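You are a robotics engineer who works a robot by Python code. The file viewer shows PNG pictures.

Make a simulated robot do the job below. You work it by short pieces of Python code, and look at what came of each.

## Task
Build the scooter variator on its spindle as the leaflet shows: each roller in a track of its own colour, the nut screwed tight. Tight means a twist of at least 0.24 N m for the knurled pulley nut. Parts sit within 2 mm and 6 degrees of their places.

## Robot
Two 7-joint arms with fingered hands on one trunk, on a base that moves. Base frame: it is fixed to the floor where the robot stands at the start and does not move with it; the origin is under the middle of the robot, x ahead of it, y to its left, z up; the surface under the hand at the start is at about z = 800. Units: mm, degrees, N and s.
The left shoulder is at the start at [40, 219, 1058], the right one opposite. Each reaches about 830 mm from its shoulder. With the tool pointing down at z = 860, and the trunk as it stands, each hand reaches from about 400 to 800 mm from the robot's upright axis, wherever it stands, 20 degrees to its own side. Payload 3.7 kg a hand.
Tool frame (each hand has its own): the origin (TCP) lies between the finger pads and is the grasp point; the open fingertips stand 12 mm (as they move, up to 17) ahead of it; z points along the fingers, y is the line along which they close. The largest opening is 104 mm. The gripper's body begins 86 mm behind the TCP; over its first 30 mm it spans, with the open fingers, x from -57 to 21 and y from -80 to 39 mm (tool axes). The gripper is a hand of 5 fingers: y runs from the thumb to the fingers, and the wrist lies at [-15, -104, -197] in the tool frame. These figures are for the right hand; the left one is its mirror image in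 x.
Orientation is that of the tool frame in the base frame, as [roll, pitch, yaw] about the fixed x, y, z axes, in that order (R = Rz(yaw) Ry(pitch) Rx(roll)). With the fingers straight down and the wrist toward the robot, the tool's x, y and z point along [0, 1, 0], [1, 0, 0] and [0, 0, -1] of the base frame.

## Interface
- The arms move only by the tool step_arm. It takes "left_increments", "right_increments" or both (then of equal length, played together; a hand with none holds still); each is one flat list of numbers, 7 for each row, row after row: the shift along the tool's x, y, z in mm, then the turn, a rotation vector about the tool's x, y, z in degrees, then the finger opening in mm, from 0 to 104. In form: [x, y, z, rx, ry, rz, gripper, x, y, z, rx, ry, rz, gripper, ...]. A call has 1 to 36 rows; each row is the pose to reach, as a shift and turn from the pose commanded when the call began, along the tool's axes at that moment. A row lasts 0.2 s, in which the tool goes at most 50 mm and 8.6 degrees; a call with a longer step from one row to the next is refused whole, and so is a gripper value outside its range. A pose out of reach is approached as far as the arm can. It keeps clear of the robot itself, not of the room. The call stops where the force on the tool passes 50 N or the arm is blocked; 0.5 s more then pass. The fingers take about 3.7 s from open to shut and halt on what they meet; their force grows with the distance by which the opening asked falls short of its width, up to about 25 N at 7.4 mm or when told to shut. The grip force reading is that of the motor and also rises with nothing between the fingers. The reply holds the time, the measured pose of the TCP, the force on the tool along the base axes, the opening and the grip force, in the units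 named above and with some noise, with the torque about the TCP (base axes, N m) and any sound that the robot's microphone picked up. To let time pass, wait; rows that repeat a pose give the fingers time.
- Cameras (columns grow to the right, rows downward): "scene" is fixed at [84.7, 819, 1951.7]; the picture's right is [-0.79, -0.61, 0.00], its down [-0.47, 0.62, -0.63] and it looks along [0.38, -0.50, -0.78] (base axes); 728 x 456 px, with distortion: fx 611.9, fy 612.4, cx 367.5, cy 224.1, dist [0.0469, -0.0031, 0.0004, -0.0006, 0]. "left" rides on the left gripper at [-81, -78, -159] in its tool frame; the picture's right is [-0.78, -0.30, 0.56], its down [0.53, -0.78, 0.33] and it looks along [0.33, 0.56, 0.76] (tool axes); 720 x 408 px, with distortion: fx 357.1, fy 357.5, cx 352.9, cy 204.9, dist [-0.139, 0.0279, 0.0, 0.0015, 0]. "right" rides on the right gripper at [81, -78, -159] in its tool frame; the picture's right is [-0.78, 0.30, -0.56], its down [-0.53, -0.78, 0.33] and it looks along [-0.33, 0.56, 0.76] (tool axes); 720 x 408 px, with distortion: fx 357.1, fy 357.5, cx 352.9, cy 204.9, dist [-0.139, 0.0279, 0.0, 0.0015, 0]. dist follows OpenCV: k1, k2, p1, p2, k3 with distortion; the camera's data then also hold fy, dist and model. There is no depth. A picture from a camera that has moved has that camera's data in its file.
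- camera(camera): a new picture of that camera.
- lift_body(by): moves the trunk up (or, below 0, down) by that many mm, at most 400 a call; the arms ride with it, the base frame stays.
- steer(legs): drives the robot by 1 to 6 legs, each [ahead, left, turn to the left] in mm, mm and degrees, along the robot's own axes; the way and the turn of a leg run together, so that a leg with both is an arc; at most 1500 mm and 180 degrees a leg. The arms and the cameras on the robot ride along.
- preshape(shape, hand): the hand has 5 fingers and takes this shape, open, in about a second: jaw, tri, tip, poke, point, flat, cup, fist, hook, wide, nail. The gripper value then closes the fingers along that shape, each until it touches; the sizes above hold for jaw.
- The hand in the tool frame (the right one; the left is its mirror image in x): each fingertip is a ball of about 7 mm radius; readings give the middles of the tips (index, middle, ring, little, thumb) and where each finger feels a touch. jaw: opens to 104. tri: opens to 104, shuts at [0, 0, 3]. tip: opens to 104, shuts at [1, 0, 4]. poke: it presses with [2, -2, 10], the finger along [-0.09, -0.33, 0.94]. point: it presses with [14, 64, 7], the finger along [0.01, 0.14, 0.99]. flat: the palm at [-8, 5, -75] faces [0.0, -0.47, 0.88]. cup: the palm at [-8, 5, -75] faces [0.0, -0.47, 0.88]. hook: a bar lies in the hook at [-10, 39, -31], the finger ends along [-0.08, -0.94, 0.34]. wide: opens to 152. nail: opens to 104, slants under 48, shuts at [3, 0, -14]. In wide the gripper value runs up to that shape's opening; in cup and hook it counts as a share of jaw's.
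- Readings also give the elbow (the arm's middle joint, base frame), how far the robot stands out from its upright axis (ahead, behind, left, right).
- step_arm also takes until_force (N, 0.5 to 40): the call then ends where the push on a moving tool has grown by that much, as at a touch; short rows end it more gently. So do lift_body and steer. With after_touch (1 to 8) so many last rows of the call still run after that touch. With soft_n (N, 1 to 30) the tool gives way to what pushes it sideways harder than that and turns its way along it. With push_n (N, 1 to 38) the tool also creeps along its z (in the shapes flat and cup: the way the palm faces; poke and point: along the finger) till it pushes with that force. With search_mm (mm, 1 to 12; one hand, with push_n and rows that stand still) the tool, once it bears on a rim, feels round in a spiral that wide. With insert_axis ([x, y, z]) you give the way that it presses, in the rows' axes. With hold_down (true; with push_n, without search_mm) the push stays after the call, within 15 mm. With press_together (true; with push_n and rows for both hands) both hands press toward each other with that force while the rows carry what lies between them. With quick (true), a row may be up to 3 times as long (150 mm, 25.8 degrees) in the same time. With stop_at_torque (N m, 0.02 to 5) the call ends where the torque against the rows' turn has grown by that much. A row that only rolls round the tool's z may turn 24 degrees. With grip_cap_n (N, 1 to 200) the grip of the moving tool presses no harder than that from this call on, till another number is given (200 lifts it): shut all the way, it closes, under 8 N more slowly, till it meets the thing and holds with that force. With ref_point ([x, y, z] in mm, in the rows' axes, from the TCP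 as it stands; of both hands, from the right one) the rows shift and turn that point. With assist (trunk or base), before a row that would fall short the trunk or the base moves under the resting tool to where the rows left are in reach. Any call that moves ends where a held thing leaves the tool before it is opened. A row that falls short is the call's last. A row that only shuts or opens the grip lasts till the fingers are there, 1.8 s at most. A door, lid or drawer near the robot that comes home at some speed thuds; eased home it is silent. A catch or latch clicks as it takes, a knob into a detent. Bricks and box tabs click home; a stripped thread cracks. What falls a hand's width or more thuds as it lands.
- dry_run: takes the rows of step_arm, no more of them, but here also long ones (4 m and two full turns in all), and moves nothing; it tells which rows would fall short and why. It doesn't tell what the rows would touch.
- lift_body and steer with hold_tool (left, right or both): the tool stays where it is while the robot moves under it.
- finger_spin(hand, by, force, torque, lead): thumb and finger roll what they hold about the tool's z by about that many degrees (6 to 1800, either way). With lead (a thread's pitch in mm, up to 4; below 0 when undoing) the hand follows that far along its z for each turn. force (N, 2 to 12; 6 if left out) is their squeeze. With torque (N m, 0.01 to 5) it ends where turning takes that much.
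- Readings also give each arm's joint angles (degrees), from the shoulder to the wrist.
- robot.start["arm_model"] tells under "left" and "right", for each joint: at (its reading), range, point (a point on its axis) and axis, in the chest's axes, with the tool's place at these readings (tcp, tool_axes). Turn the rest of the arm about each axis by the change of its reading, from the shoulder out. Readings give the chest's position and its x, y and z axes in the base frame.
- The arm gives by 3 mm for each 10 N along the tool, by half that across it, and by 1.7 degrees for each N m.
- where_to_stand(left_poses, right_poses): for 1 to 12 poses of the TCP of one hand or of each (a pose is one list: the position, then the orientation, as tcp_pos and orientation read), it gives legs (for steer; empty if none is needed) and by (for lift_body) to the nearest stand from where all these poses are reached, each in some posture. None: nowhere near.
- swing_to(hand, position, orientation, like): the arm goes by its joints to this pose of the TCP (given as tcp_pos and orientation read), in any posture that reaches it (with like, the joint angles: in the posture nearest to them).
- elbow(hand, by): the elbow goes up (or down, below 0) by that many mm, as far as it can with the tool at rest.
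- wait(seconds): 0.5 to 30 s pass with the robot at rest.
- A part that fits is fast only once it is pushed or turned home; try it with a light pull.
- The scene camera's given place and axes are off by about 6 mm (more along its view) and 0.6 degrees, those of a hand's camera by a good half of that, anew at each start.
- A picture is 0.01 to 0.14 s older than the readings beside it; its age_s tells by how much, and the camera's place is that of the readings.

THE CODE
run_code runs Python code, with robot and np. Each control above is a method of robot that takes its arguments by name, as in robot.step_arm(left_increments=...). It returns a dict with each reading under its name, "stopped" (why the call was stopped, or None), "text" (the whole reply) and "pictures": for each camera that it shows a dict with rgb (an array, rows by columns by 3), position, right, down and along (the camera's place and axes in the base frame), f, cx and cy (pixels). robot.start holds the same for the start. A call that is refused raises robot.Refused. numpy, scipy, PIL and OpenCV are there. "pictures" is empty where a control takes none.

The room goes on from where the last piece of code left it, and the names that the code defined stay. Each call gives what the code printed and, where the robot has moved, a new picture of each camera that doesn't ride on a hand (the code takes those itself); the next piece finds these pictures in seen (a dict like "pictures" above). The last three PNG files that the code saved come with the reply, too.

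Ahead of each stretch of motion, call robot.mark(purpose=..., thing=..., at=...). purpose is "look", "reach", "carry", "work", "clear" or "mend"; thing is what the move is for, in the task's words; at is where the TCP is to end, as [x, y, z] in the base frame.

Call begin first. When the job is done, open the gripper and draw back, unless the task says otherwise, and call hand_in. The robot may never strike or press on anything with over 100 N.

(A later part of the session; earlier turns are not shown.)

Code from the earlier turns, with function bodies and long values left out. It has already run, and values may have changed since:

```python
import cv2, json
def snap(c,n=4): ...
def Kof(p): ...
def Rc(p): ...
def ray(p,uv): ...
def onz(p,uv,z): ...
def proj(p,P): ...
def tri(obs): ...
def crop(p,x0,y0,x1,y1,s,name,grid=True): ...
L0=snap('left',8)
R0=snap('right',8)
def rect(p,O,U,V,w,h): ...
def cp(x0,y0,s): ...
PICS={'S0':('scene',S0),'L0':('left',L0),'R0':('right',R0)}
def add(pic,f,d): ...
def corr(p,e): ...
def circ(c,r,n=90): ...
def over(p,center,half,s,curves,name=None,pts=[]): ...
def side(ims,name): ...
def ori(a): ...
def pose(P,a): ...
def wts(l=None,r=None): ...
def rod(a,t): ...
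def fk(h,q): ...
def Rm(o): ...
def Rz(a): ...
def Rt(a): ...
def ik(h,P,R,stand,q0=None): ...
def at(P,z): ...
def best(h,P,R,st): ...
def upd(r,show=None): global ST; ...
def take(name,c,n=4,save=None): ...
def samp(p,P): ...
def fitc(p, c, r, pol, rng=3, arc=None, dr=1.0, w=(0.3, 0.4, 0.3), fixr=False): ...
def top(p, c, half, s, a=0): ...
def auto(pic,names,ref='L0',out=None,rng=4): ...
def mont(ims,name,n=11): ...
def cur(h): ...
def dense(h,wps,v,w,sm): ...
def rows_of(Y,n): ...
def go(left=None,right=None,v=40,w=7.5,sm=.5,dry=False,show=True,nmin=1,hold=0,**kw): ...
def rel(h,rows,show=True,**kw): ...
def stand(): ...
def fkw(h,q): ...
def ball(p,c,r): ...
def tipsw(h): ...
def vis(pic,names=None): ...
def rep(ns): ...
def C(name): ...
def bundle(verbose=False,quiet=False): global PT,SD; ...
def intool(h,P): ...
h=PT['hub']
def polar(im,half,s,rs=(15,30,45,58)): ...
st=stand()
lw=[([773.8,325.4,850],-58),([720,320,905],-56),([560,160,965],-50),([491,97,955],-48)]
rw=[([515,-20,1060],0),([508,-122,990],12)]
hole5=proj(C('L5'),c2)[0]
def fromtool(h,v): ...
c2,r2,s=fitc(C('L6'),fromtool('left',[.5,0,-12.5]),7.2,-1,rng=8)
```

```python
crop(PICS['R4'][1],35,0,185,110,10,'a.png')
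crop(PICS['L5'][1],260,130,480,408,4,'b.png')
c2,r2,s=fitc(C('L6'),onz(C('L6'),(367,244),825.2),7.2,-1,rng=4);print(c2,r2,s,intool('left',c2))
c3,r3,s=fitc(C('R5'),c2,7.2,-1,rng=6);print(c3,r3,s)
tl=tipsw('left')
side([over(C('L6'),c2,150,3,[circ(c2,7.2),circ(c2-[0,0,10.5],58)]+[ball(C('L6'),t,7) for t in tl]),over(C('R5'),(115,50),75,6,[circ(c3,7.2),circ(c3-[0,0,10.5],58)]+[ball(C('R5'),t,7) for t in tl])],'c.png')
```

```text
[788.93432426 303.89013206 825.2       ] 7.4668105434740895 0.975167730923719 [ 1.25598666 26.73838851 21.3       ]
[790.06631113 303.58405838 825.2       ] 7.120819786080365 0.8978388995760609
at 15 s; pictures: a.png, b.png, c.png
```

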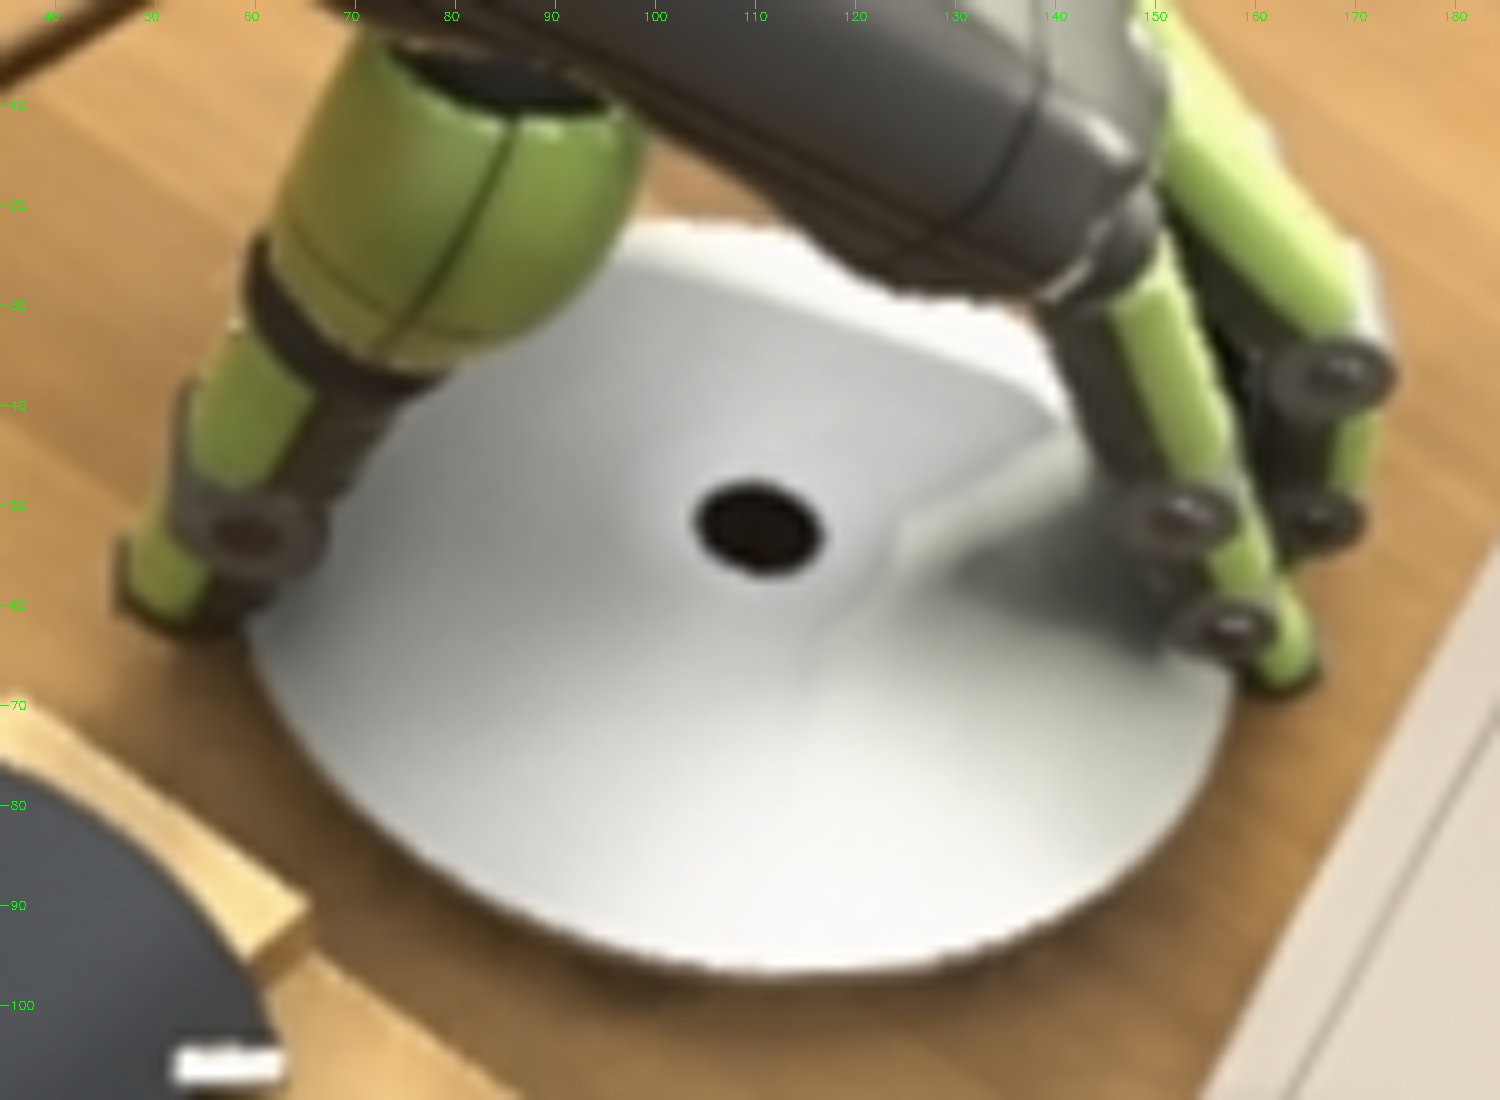

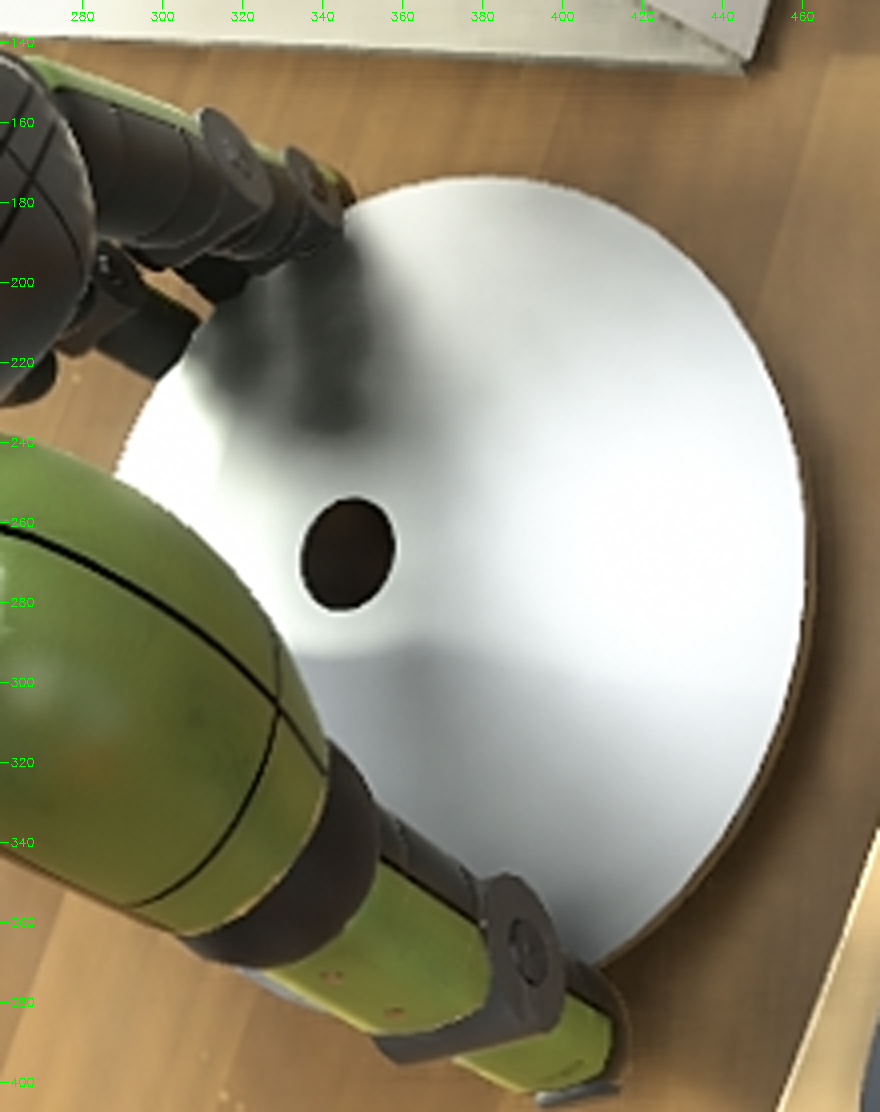

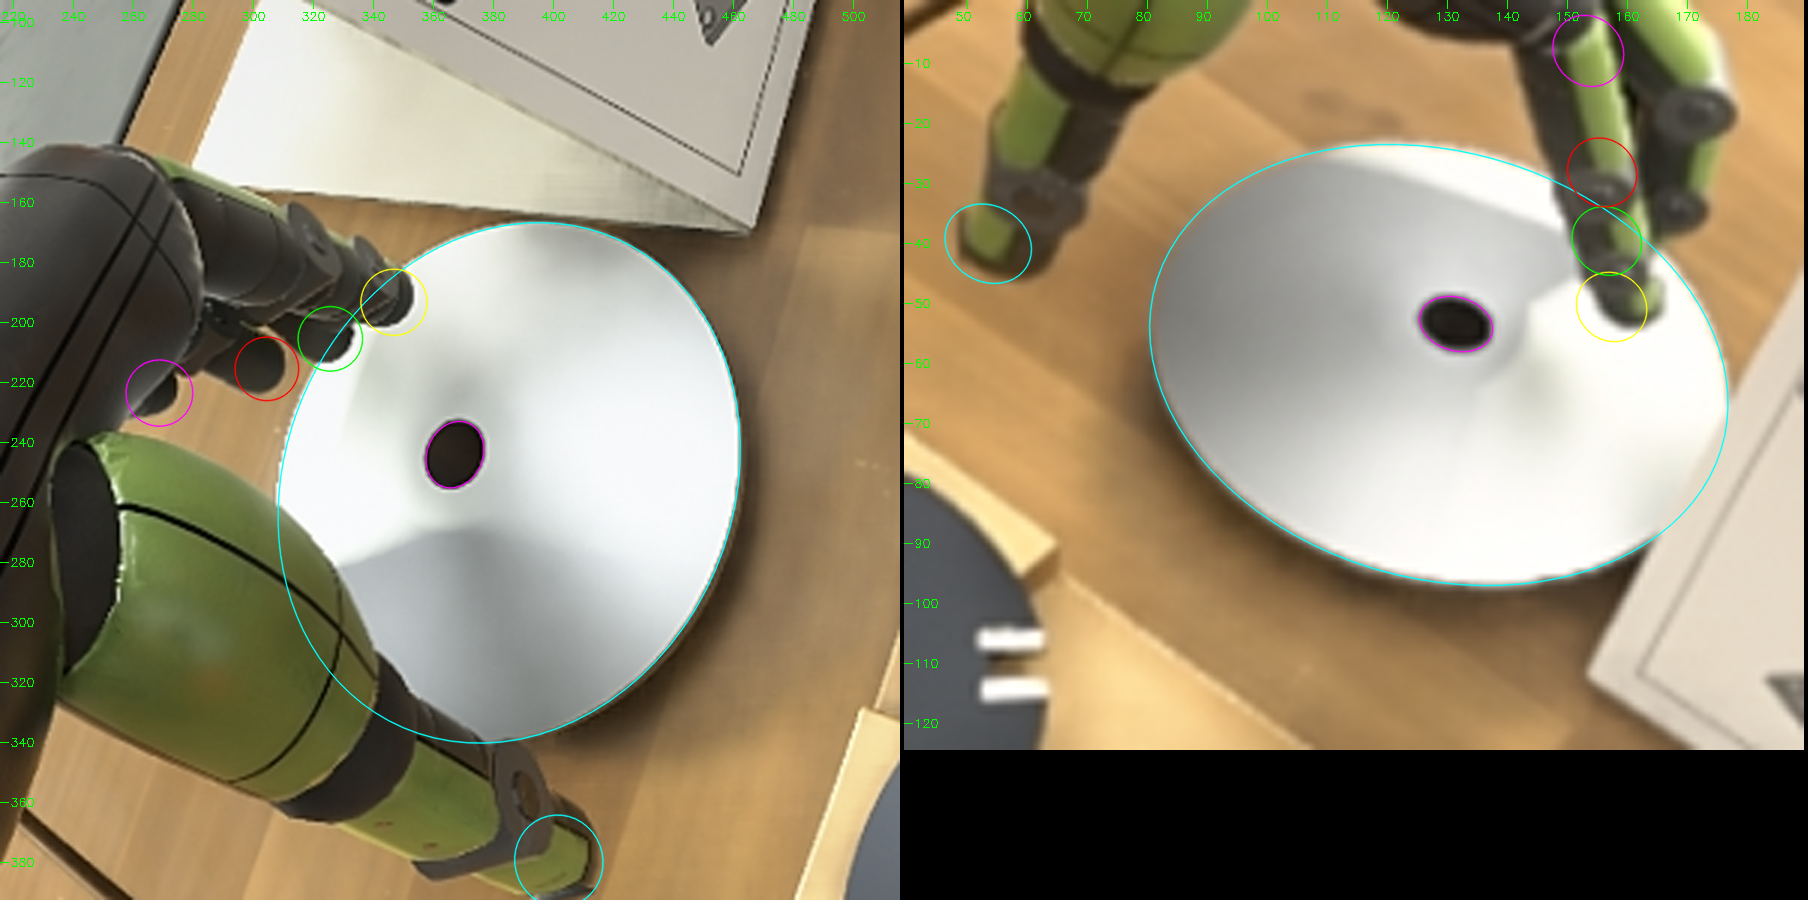

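```python
def toolof(pic):
    c,p=PICS[pic]; Rcam=Rc(p).T; Rt_=Rcam@MNT[c][1].T; return p['position']-Rt_@MNT[c][0],Rt_
MNT={}
for c,pp in (('left',L0),('right',R0)):
    P=np.array(robot.start[c+'_tcp_pos']);R=Rm(robot.start[c+'_orientation']); MNT[c]=((pp['position']-P)@R,R.T@Rc(pp).T)
print(MNT)
def it(pic,P): p,R=toolof(pic); return (np.array(P)-p)@R
a=cp(260,130,4);b=cp(35,0,10)
for n,u,v in [('hole',(348,554),(760,528)),('PIP',(234,158),(1183,520)),('DIP',(316,185),(1235,630)),('IP',(528,950),(252,538))]:
    P,e=tri([(C('L5'),a(*u)),(C('R4'),b(*v))]); print(n,it('L5',P).round(1),e)
u,v=proj(C('L6'),c2)[0];a=cp(int(u-150),int(v-150),3);b=cp(40,0,6)
for n,u,v in [('hole',(455,454),(552,323)),('PIP',(311,238),(696,188)),('DIP',(371,268),(724,273)),('IP',(526,790),(139,205))]:
    P,e=tri([(C('L6'),a(*u)),(C('R5'),b(*v))]); print(n,it('L6',P).round(1),e)
side([crop(PICS['L4'][1],260,110,440,408,3,None),crop(PICS['R3'][1],20,0,200,110,6,None)],'a.png')
```

```text
{'left': (array([ -82.14147109,  -78.54299752, -159.45687903]), array([[-0.77571079,  0.53683533,  0.33175905],
       [-0.29865602, -0.77526524,  0.55657755],
       [ 0.55595472,  0.33266355,  0.76172213]])), 'right': (array([  81.82149508,  -79.45677755, -159.36666353]), array([[-0.77617201, -0.53432393, -0.33456972],
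       [ 0.29485653, -0.77674149,  0.5565582 ],
       [-0.55727881,  0.33324644,  0.76054698]]))}
hole [  3.5   2.7 -11.5] [array([-2.3, -0.4]), array([-0.4,  1. ])]
PIP [-13.3  48.1 -37.4] [array([-1.6, -0.1]), array([-0.2,  0.7])]
DIP [-11.5  57.6 -13.3] [array([-2.5, -0.3]), array([-0.4,  1.2])]
IP [ -7.2 -53.6 -20.3] [array([-3.1, -2.2]), array([-1.1,  0.9])]
hole [ 0.5 25.6 19.8] [array([-0.9, -0.3]), array([-0.3,  0.4])]
PIP [-14.2  44.6 -38.9] [array([-1.8, -0.3]), array([-0.4,  0.8])]
DIP [-10.3  54.7 -11.1] [array([-1.3, -0.3]), array([-0.3,  0.6])]
IP [ -8.9 -49.8 -19.5] [array([-1.4, -1. ]), array([-0.7,  0.4])]
at 15 s; pictures: a.png
```

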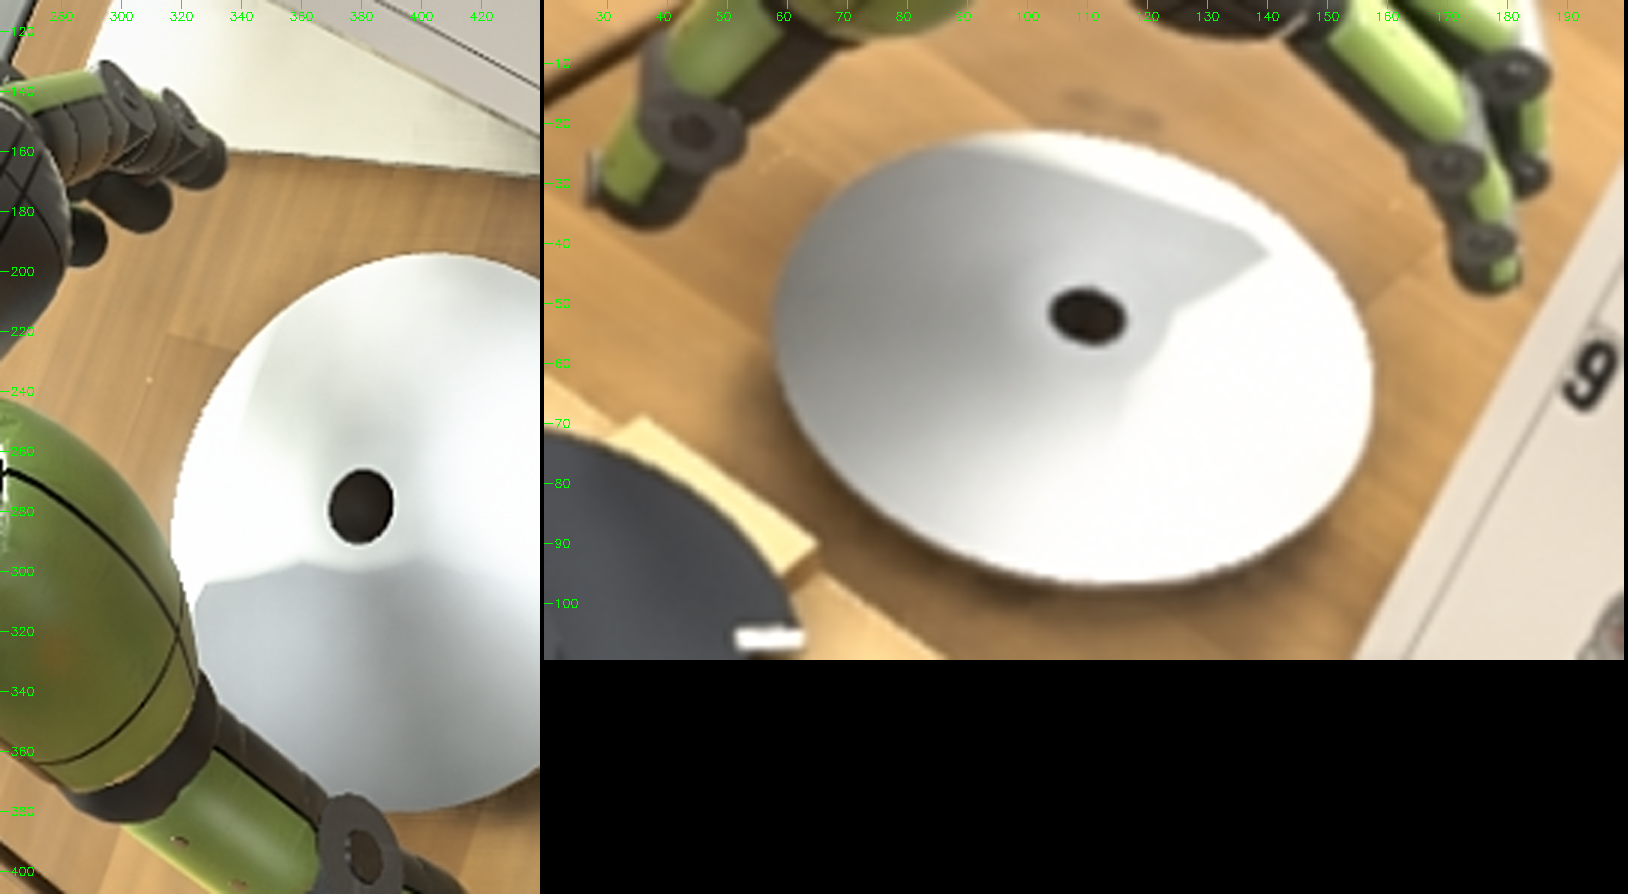

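```python
cF=np.array([789.3,303.8,0]);a=-40
T=cF-Rt(a)@[5.5,0,0]
robot.mark(purpose='mend',thing='fixed pulley face',at=[T[0],T[1],812])
r=go(left=[(at(T,846),a,130),(at(T,812),a,128)],v=14,w=5)
take('L7','left',2)
c2,r2,s=fitc(C('L7'),at(cF,825.2),7.2,-1,rng=8);print(c2,r2,s,intool('left',c2))
assert s>.8 and np.linalg.norm(c2[:2]-cF[:2])<4
r=rel('left',[[0,0,0,0,0,0,96]],grip_cap_n=8)
take('L8','left',4);take('R6','right',4)
c2,r2,s=fitc(C('L8'),at(cF,825.2),7.2,-1,rng=8);print(c2,r2,s,intool('left',c2))
side([over(C('L8'),c2,150,3,[circ(c2,7.2),circ(c2-[0,0,10.5],58)]),crop(PICS['R6'][1],55,0,205,110,6,None)],'a.png')
```

```text
left t 17.1 stop None pos [786.8, 300.0, 811.8] ori [180.0, 0.4, 50.1] F [0.2, 0.7, 0.1] T [0.01, 0.0, -0.01] w 121.8 gf 0.1
   tips [[-6.0, 69.6, -2.3], [11.1, 71.5, -3.0], [27.6, 71.6, -7.5], [43.8, 66.8, -26.8], [-1.5, -71.7, -4.6]] q [70.4, 42.4, -63.1, 67.8, 76.7, -59.9, -8.2]
   extra {"left joints allow a turn about the tool's z of": [40.0, -120.0]}
[789.26526438 304.38885658 825.2       ] 7.578667608813378 0.8846074516324832 [  4.85465128  -0.92396551 -13.43421897]
left t 18.9 stop None pos [787.6, 299.5, 812.7] ori [-179.8, 0.4, 50.0] F [0.0, 0.8, 2.0] T [0.05, 0.13, -0.04] w 103.9 gf 7.6
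   tips [[-5.3, 58.5, 3.2], [10.8, 58.5, 3.3], [28.1, 56.0, 0.4], [43.5, 54.2, -16.2], [-1.5, -64.3, -0.1]] q [70.6, 42.3, -63.1, 67.6, 76.8, -60.1, -8.2]
   extra {'left_mean force': [-0.31, 0.09, 1.46], 'left_touch': [[-4.9, 53.0, -1.2], [9.5, 53.5, 2.7], [26.8, 49.6, -0.2], None, [0.3, -58.0, -1.1]], 'right_mean force': [-0.22, 0.09, -0.17], "left joints allow a turn about the tool's z of": [40.0, -120.0]}
[789.91180107 302.30187649 825.2       ] 7.728106895912291 0.8642401019190858 [  3.54500473  -0.07378955 -12.52487256]
at 19 s; pictures: scene, a.png
```

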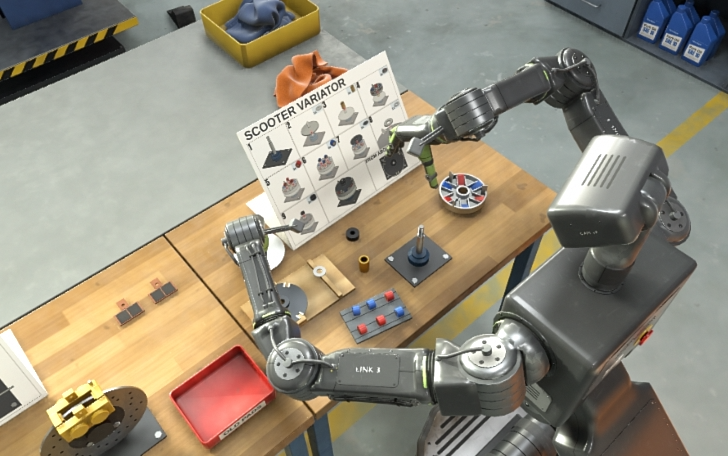

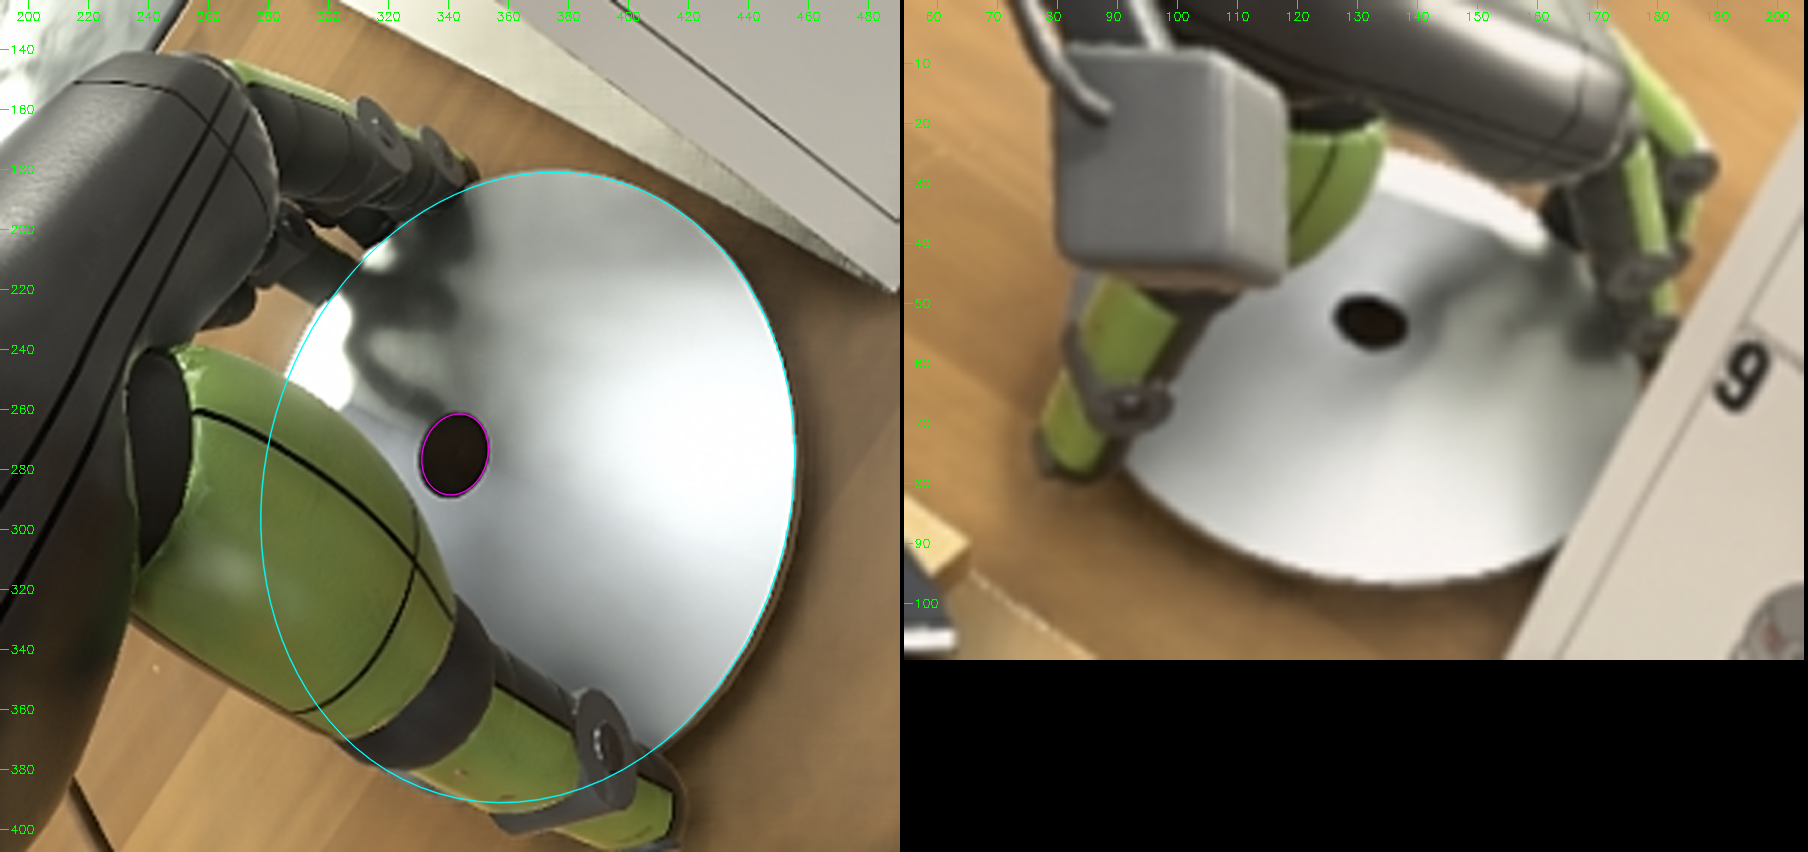

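```python
robot.mark(purpose='carry',thing='fixed pulley face',at=[491,97,840])
hole8=proj(C('L8'),c2)[0]
r=rel('left',[[0,0,-z,0,0,0,96] for z in (1,2.5,4,6)])
take('L9','left',2);take('R7','right',2)
def heldhole(pic,guess,r=7.2,pol=-1,**k):
    p,R=toolof(pic); c,rr,s=fitc(C(pic),p+R@np.array(guess),r,pol,**k); print('hole',c.round(1),'tool',it(pic,c).round(1),'r',round(rr,1),'s',round(s,2),'px',proj(C(pic),c)[0].round(1)); return c
print(hole8)
c2=heldhole('L9',[3.5,0,-12.5],rng=6)
side([over(C('L9'),c2,150,3,[circ(c2,7.2),circ(c2-[0,0,10.5],58)]),crop(PICS['R7'][1],55,0,205,110,6,None)],'a.png')
```

```text
left t 20.2 stop None pos [786.8, 299.4, 816.8] ori [179.9, 0.4, 49.9] F [-0.7, 0.8, 0.1] T [-0.05, -0.01, 0.02] w 103.1 gf 8.2
   tips [[-8.0, 55.3, 4.1], [11.6, 58.3, 3.2], [27.3, 54.1, 0.4], [43.5, 54.2, -16.2], [0.0, -63.0, 0.2]] q [70.9, 42.5, -62.9, 68.0, 76.8, -60.5, -8.0]
   extra {'left_touch': [[-5.3, 51.8, 6.2], [9.6, 53.0, 6.0], None, None, [0.7, -58.2, -0.4]], "left joints allow a turn about the tool's z of": [40.0, -120.0]}
[341.81116595 274.69846566]
hole [788.1 304.9 828.7] tool [  5.1  -2.2 -12.5] r 7.2 s 0.88 px [343.5 276.7]
at 20 s; pictures: scene, a.png
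```

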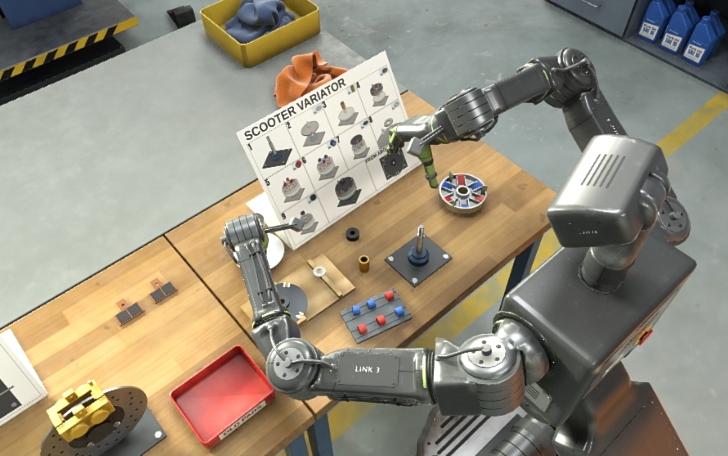

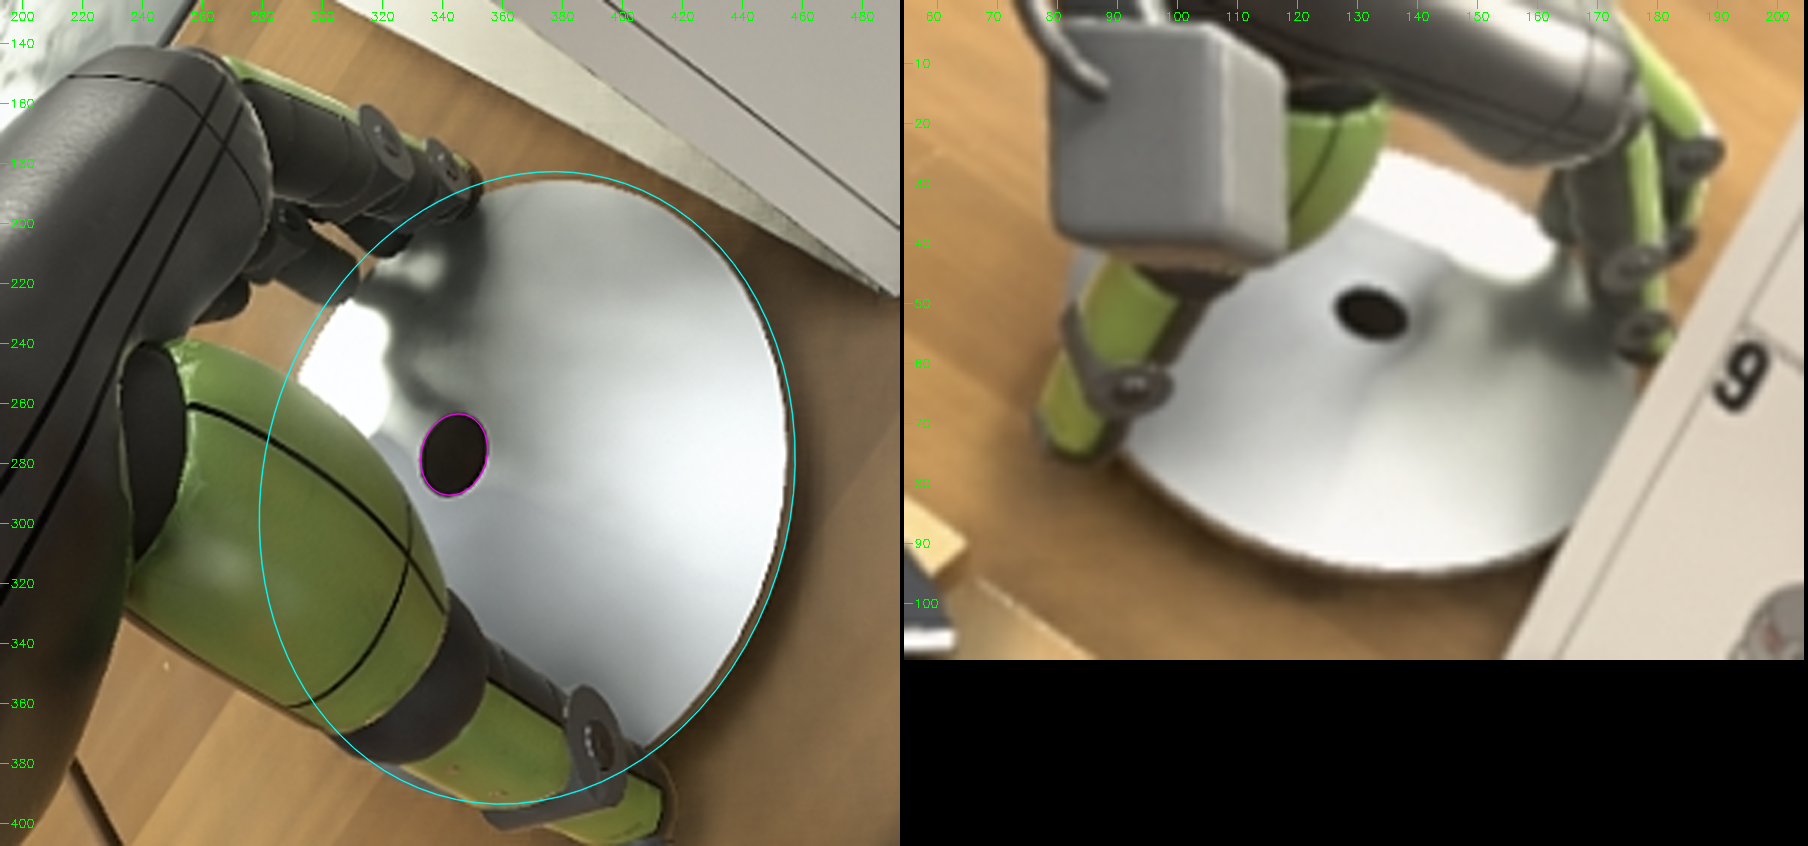

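```python
r=rel('left',[[0,0,-z,0,0,0,96] for z in (1,2.5,4,4,4,4)])
take('L10','left',2);take('R8','right',2)
c2=heldhole('L10',[5,-2,-12.5],rng=8)
side([over(C('L10'),c2,150,3,[circ(c2,7.2),circ(c2-[0,0,10.5],58)]),crop(PICS['R8'][1],55,0,205,110,6,None)],'a.png')
```

```text
left t 21.9 stop None pos [786.6, 299.3, 823.0] ori [179.8, 0.3, 50.1] F [0.1, 1.4, 4.1] T [-0.05, -0.1, 0.02] w 96.3 gf 2.9
   tips [[-6.4, 49.2, 5.8], [12.0, 55.5, 4.3], [26.3, 52.3, 0.0], [42.2, 50.0, -14.4], [-0.3, -55.9, 2.6]] q [71.3, 42.6, -62.6, 68.3, 76.8, -60.9, -7.8]
   extra {'left_mean force': [-1.61, 1.02, 4.2], 'left_touch': [[-5.2, 47.6, 9.6], [8.4, 55.2, 11.6], None, None, [1.7, -48.7, 1.1]], 'right_mean force': [0.11, -0.24, 0.04], "left joints allow a turn about the tool's z of": [40.0, -130.0]}
hole [792.  298.5 835.4] tool [  2.3   4.3 -12.5] r 6.9 s 0.87 px [344.1 263.7]
at 22 s; pictures: scene, a.png
```

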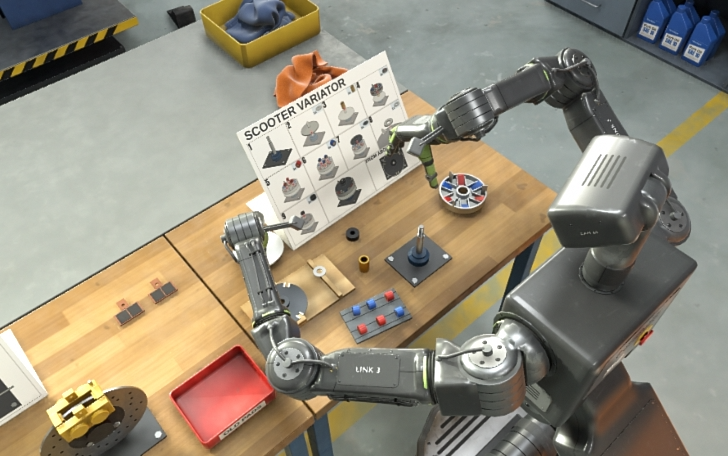

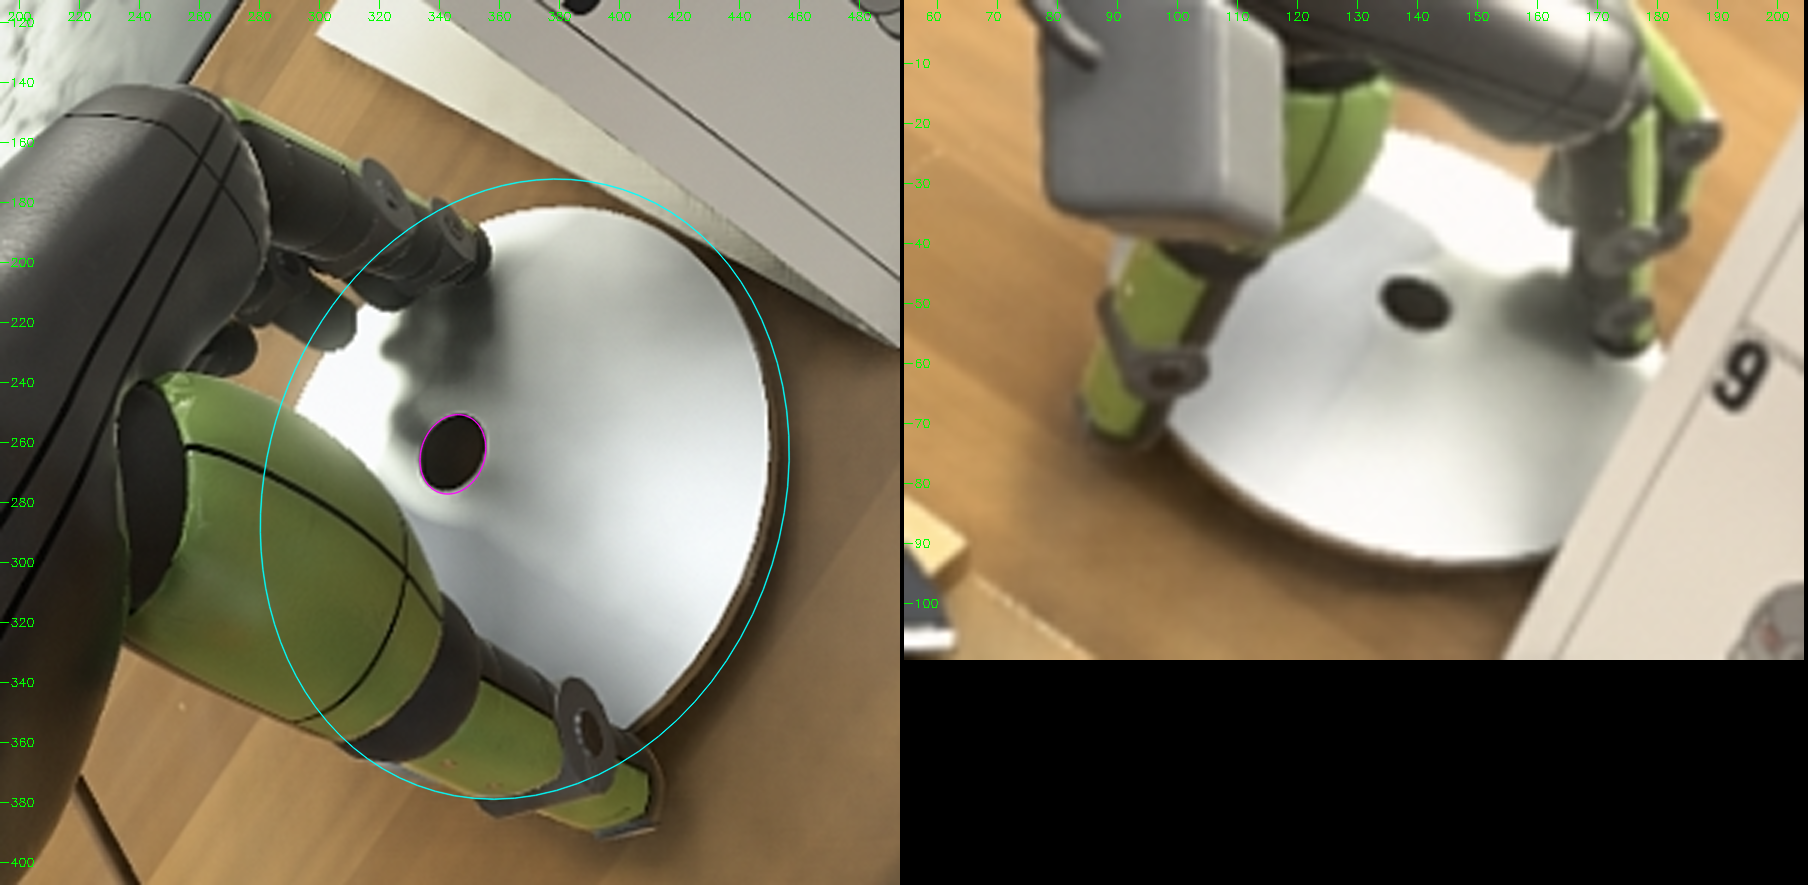

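```python
robot.mark(purpose='mend',thing='fixed pulley face',at=[787,293,812])
r=rel('left',[[0,0,0,0,0,0,130]])
take('L11','left',3);take('R9','right',3);take('S3','scene',6)
c2,r2,s=fitc(C('L11'),[793,300,825.2],7.2,-1,rng=8);print(c2,r2,s,intool('left',c2))
side([over(C('L11'),c2,150,3,[circ(c2,7.2),circ(c2-[0,0,10.5],58)]),crop(PICS['R9'][1],55,0,205,110,6,None)],'a.png')
```

```text
left t 24.0 stop None pos [786.6, 299.1, 823.4] ori [179.7, 0.3, 50.1] F [-0.4, 0.6, 0.8] T [0.0, 0.02, 0.02] w 129.9 gf 0.1
   tips [[-6.0, 71.5, -5.0], [10.3, 72.1, -3.6], [27.2, 71.9, -7.0], [42.0, 63.1, -23.2], [-0.2, -73.5, -6.9]] q [71.3, 42.7, -62.6, 68.5, 76.8, -61.0, -7.7]
   extra {'left_mean force': [-0.35, 0.17, 0.41], 'right_mean force': [0.12, -0.13, -0.16], "left joints allow a turn about the tool's z of": [40.0, -130.0]}
[797.84799724 300.9389551  825.2       ] 7.459163974792039 0.9349593771001228 [ 8.61626298  7.45903341 -1.80610926]
at 24 s; pictures: scene, a.png
```

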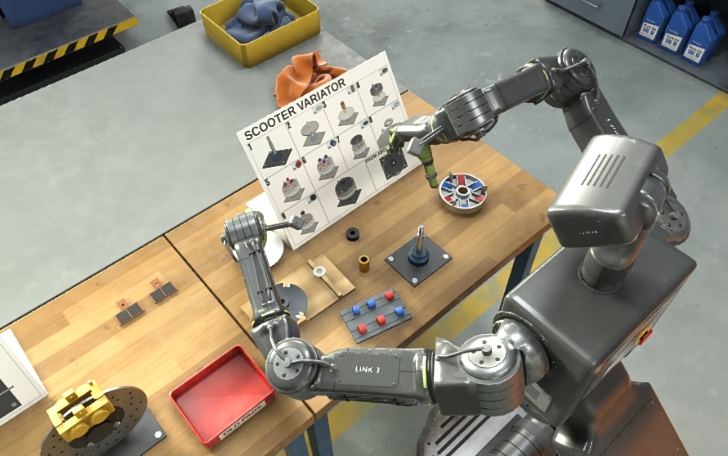

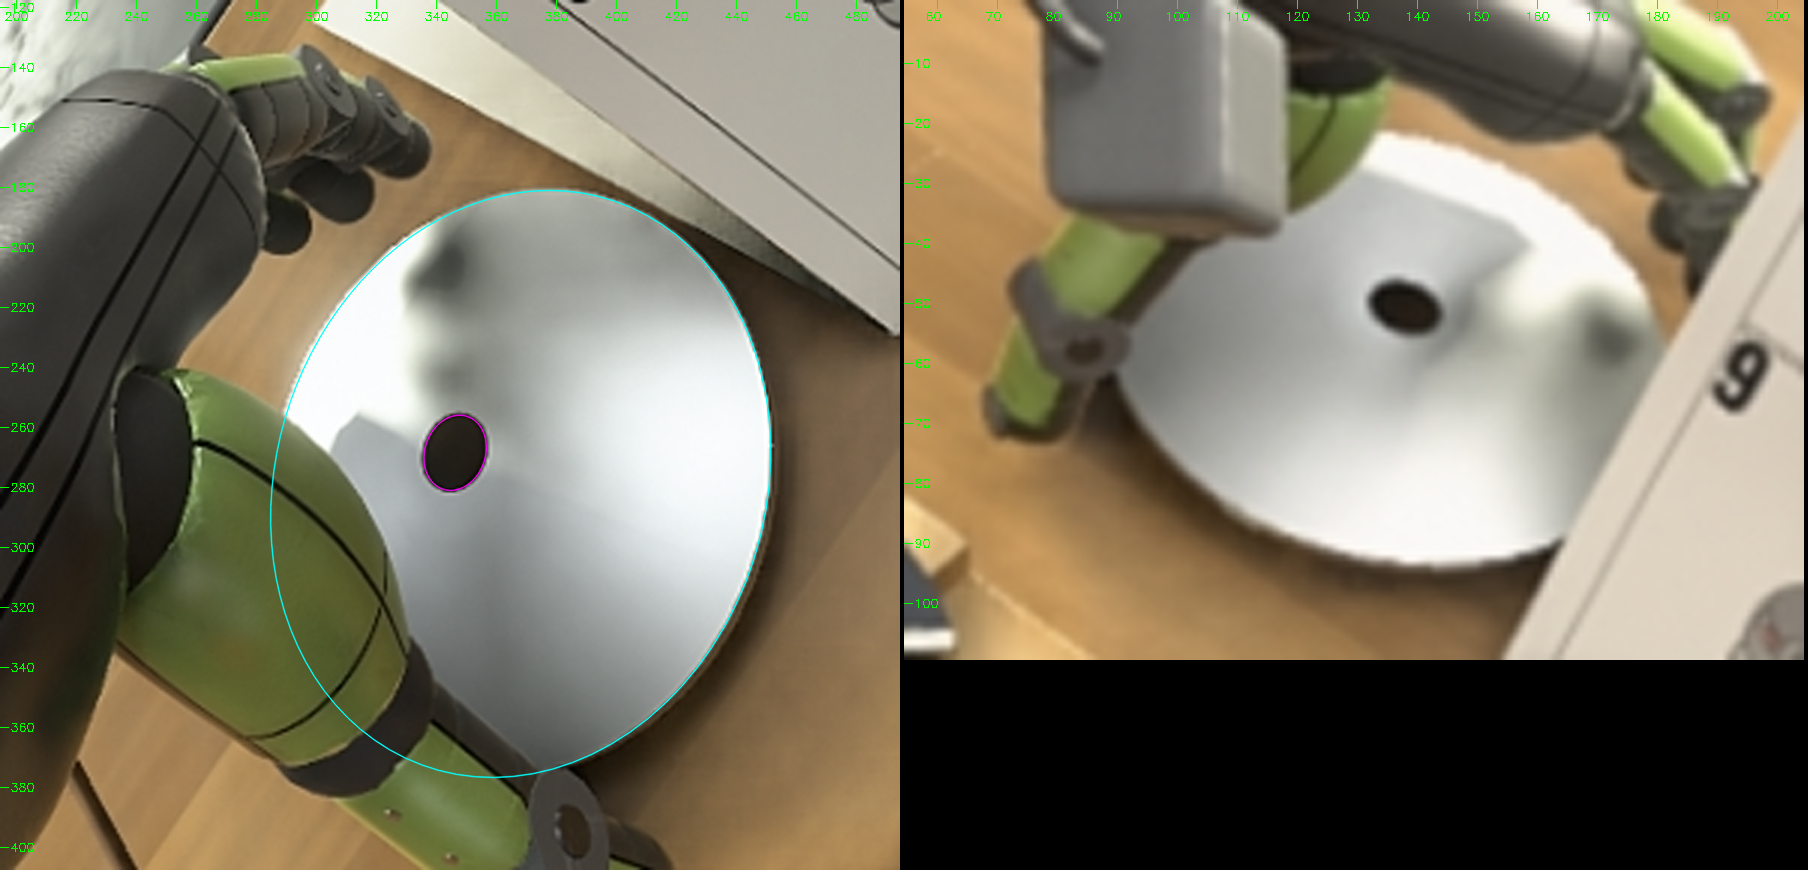

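```python
cF=c2.copy();a=-32
T=cF-Rt(a)@[8,0,0]
robot.mark(purpose='mend',thing='fixed pulley face',at=[T[0],T[1],809])
r=go(left=[(at(T,821),a,124),(at(T,803),a,124)],v=3,w=3,until_force=2.5)
print(tipsw('left').round(1))
if 'left_touch' in r: print([None if t is None else fromtool('left',t).round(1) for t in r['left_touch']])
take('L12','left',3)
c2,r2,s=fitc(C('L12'),cF,7.2,-1,rng=8);print(c2,r2,s,intool('left',c2))
over(C('L12'),c2,150,3,[circ(c2,7.2),circ(c2-[0,0,10.5],58)],'a.png');
```

```text
left t 26.7 stop stopped in row 11 (left hand): the force on the tool changed by as much as was asked; the commanded pose now lies on the row's line, as far along as the tool got pos [793.8, 293.7, 805.9] ori [-179.8, -0.4, 57.9] F [-0.5, 0.0, 2.4] T [-0.03, -0.1, -0.01] w 123.7 gf 0.1
   tips [[-6.4, 68.7, -3.0], [10.8, 68.8, -1.9], [27.0, 70.5, -6.2], [43.7, 65.7, -25.7], [0.6, -69.5, -4.2]] q [70.3, 41.1, -64.3, 68.7, 69.1, -59.1, 3.5]
   extra {'left_touch': [None, [8.3, 72.9, 5.2], None, None, None], "left joints allow a turn about the tool's z of": [50.0, -110.0], 'stopped in row 11 (left hand)': "the force on the tool changed by as much as was asked; the commanded pose now lies on the row's line, as far along as the tool got"}
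[[848.6 251.7 808.6]
 [857.8 266.3 807.6]
 [867.9 279.1 812. ]
 [872.7 295.6 831.7]
 [735.2 331.1 810.3]]
[None, array([860. , 262. , 800.5]), None, None, None]
[797.51299318 298.97330415 825.2       ] 7.609078541836995 0.8081189468725183 [  6.57479222   0.2759185  -19.25564933]
a.png crop 181 121 3
at 27 s; pictures: scene, a.png
```

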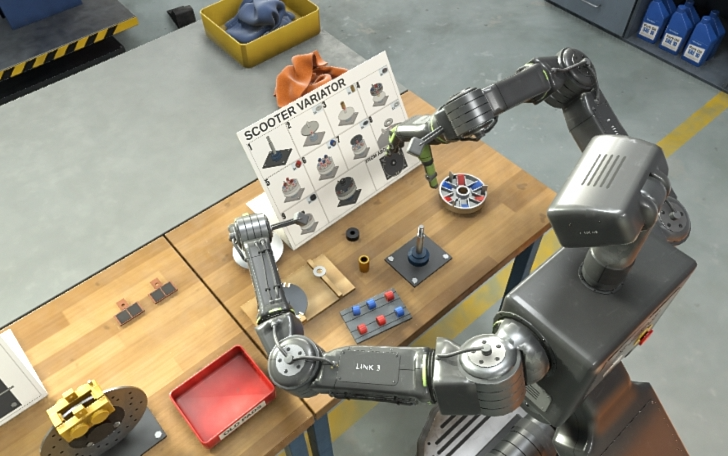

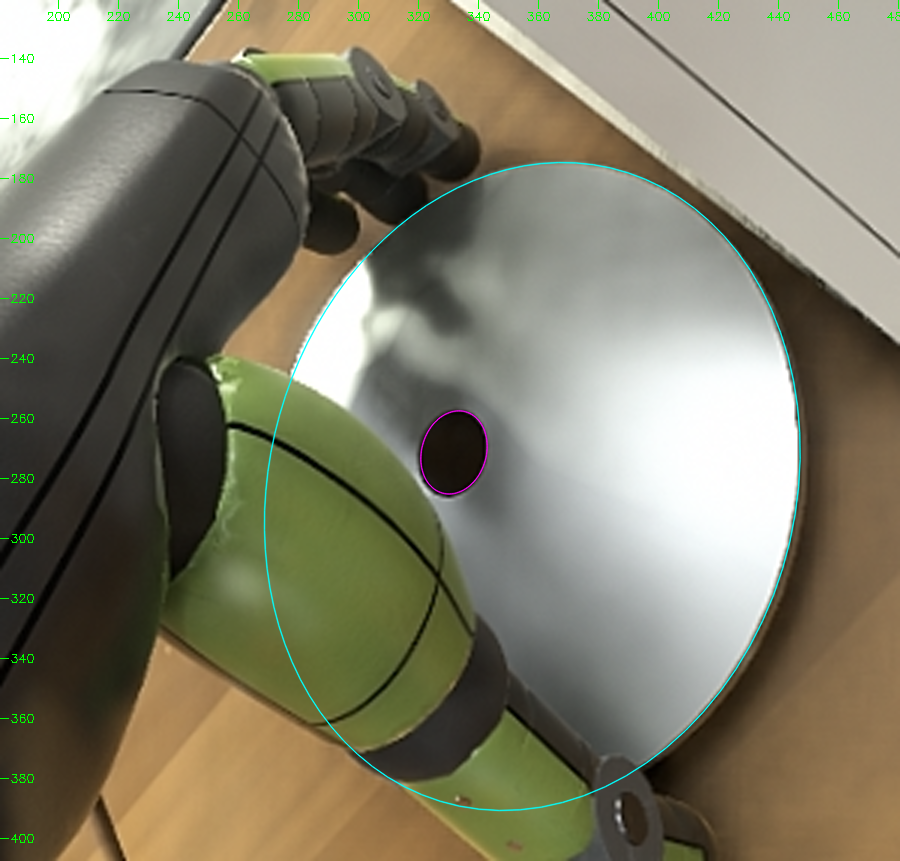

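```python
r=rel('left',[[0,0,-1.5,0,0,0,118],[0,0,-3,0,0,0,112],[0,0,-4.5,0,0,0,106],[0,0,-4.5,0,0,0,94]],grip_cap_n=200)
take('L13','left',2);take('R10','right',2)
c2=heldhole('L13',[6.5,0,-14.5],rng=8); i1=over(C('L13'),c2,150,3,[circ(c2,7.2),circ(c2-[0,0,10.5],58)])
robot.mark(purpose='carry',thing='fixed pulley face',at=[491,97,840])
r=rel('left',[[0,0,-z,0,0,0,94] for z in (1,2.5,4,5,5,5)])
take('L14','left',2);take('R11','right',2)
c2=heldhole('L14',[6.5,0,-14.5],rng=8)
side([i1,over(C('L14'),c2,150,3,[circ(c2,7.2),circ(c2-[0,0,10.5],58)])],'a.png')
side([crop(PICS[k][1],55,0,205,110,6,None) for k in ('R10','R11')],'b.png')
```

```text
left t 28.6 stop None pos [793.7, 293.9, 810.3] ori [-179.5, -0.3, 57.9] F [-0.3, -0.6, -2.2] T [0.02, 0.05, 0.0] w 102.8 gf 24.4
   tips [[-6.8, 63.5, -1.2], [11.4, 62.8, 0.3], [27.7, 61.6, -1.1], [43.7, 58.1, -19.4], [-1.4, -56.4, 1.4]] q [70.8, 41.0, -64.2, 68.7, 69.3, -59.9, 3.5]
   extra {'left_touch': [[-4.8, 59.2, -5.6], [11.1, 59.1, -3.1], [26.8, 57.7, -3.2], None, [-1.2, -50.5, -2.6]], "left joints allow a turn about the tool's z of": [50.0, -110.0]}
hole [804.6 298.7 822.7] tool [  8.8   6.2 -14.5] r 7.9 s 0.78 px [331.7 265.5]
left t 31.0 stop None pos [794.3, 294.1, 815.6] ori [-179.5, -0.3, 57.9] F [0.7, 0.3, -2.5] T [-0.03, 0.0, 0.01] w 103.7 gf 24.9
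   tips [[-6.8, 63.5, -1.2], [11.0, 64.1, -0.1], [27.4, 62.7, -1.4], [43.7, 58.1, -19.4], [0.3, -56.7, 2.1]] q [71.2, 41.1, -64.0, 68.9, 69.3, -60.5, 3.7]
   extra {'left_mean force': [0.03, 0.26, -2.76], 'left_touch': [[-5.0, 60.2, -5.8], [9.8, 59.2, -3.3], [27.9, 57.9, -2.4], None, [-0.3, -51.5, -2.1]], 'right_mean force': [0.06, -0.15, -0.23], "left joints allow a turn about the tool's z of": [50.0, -110.0]}
hole [804.  299.  829.2] tool [  9.3   6.1 -14.5] r 7.9 s 0.77 px [331.  266.1]
at 31 s; pictures: scene, a.png, b.png
```

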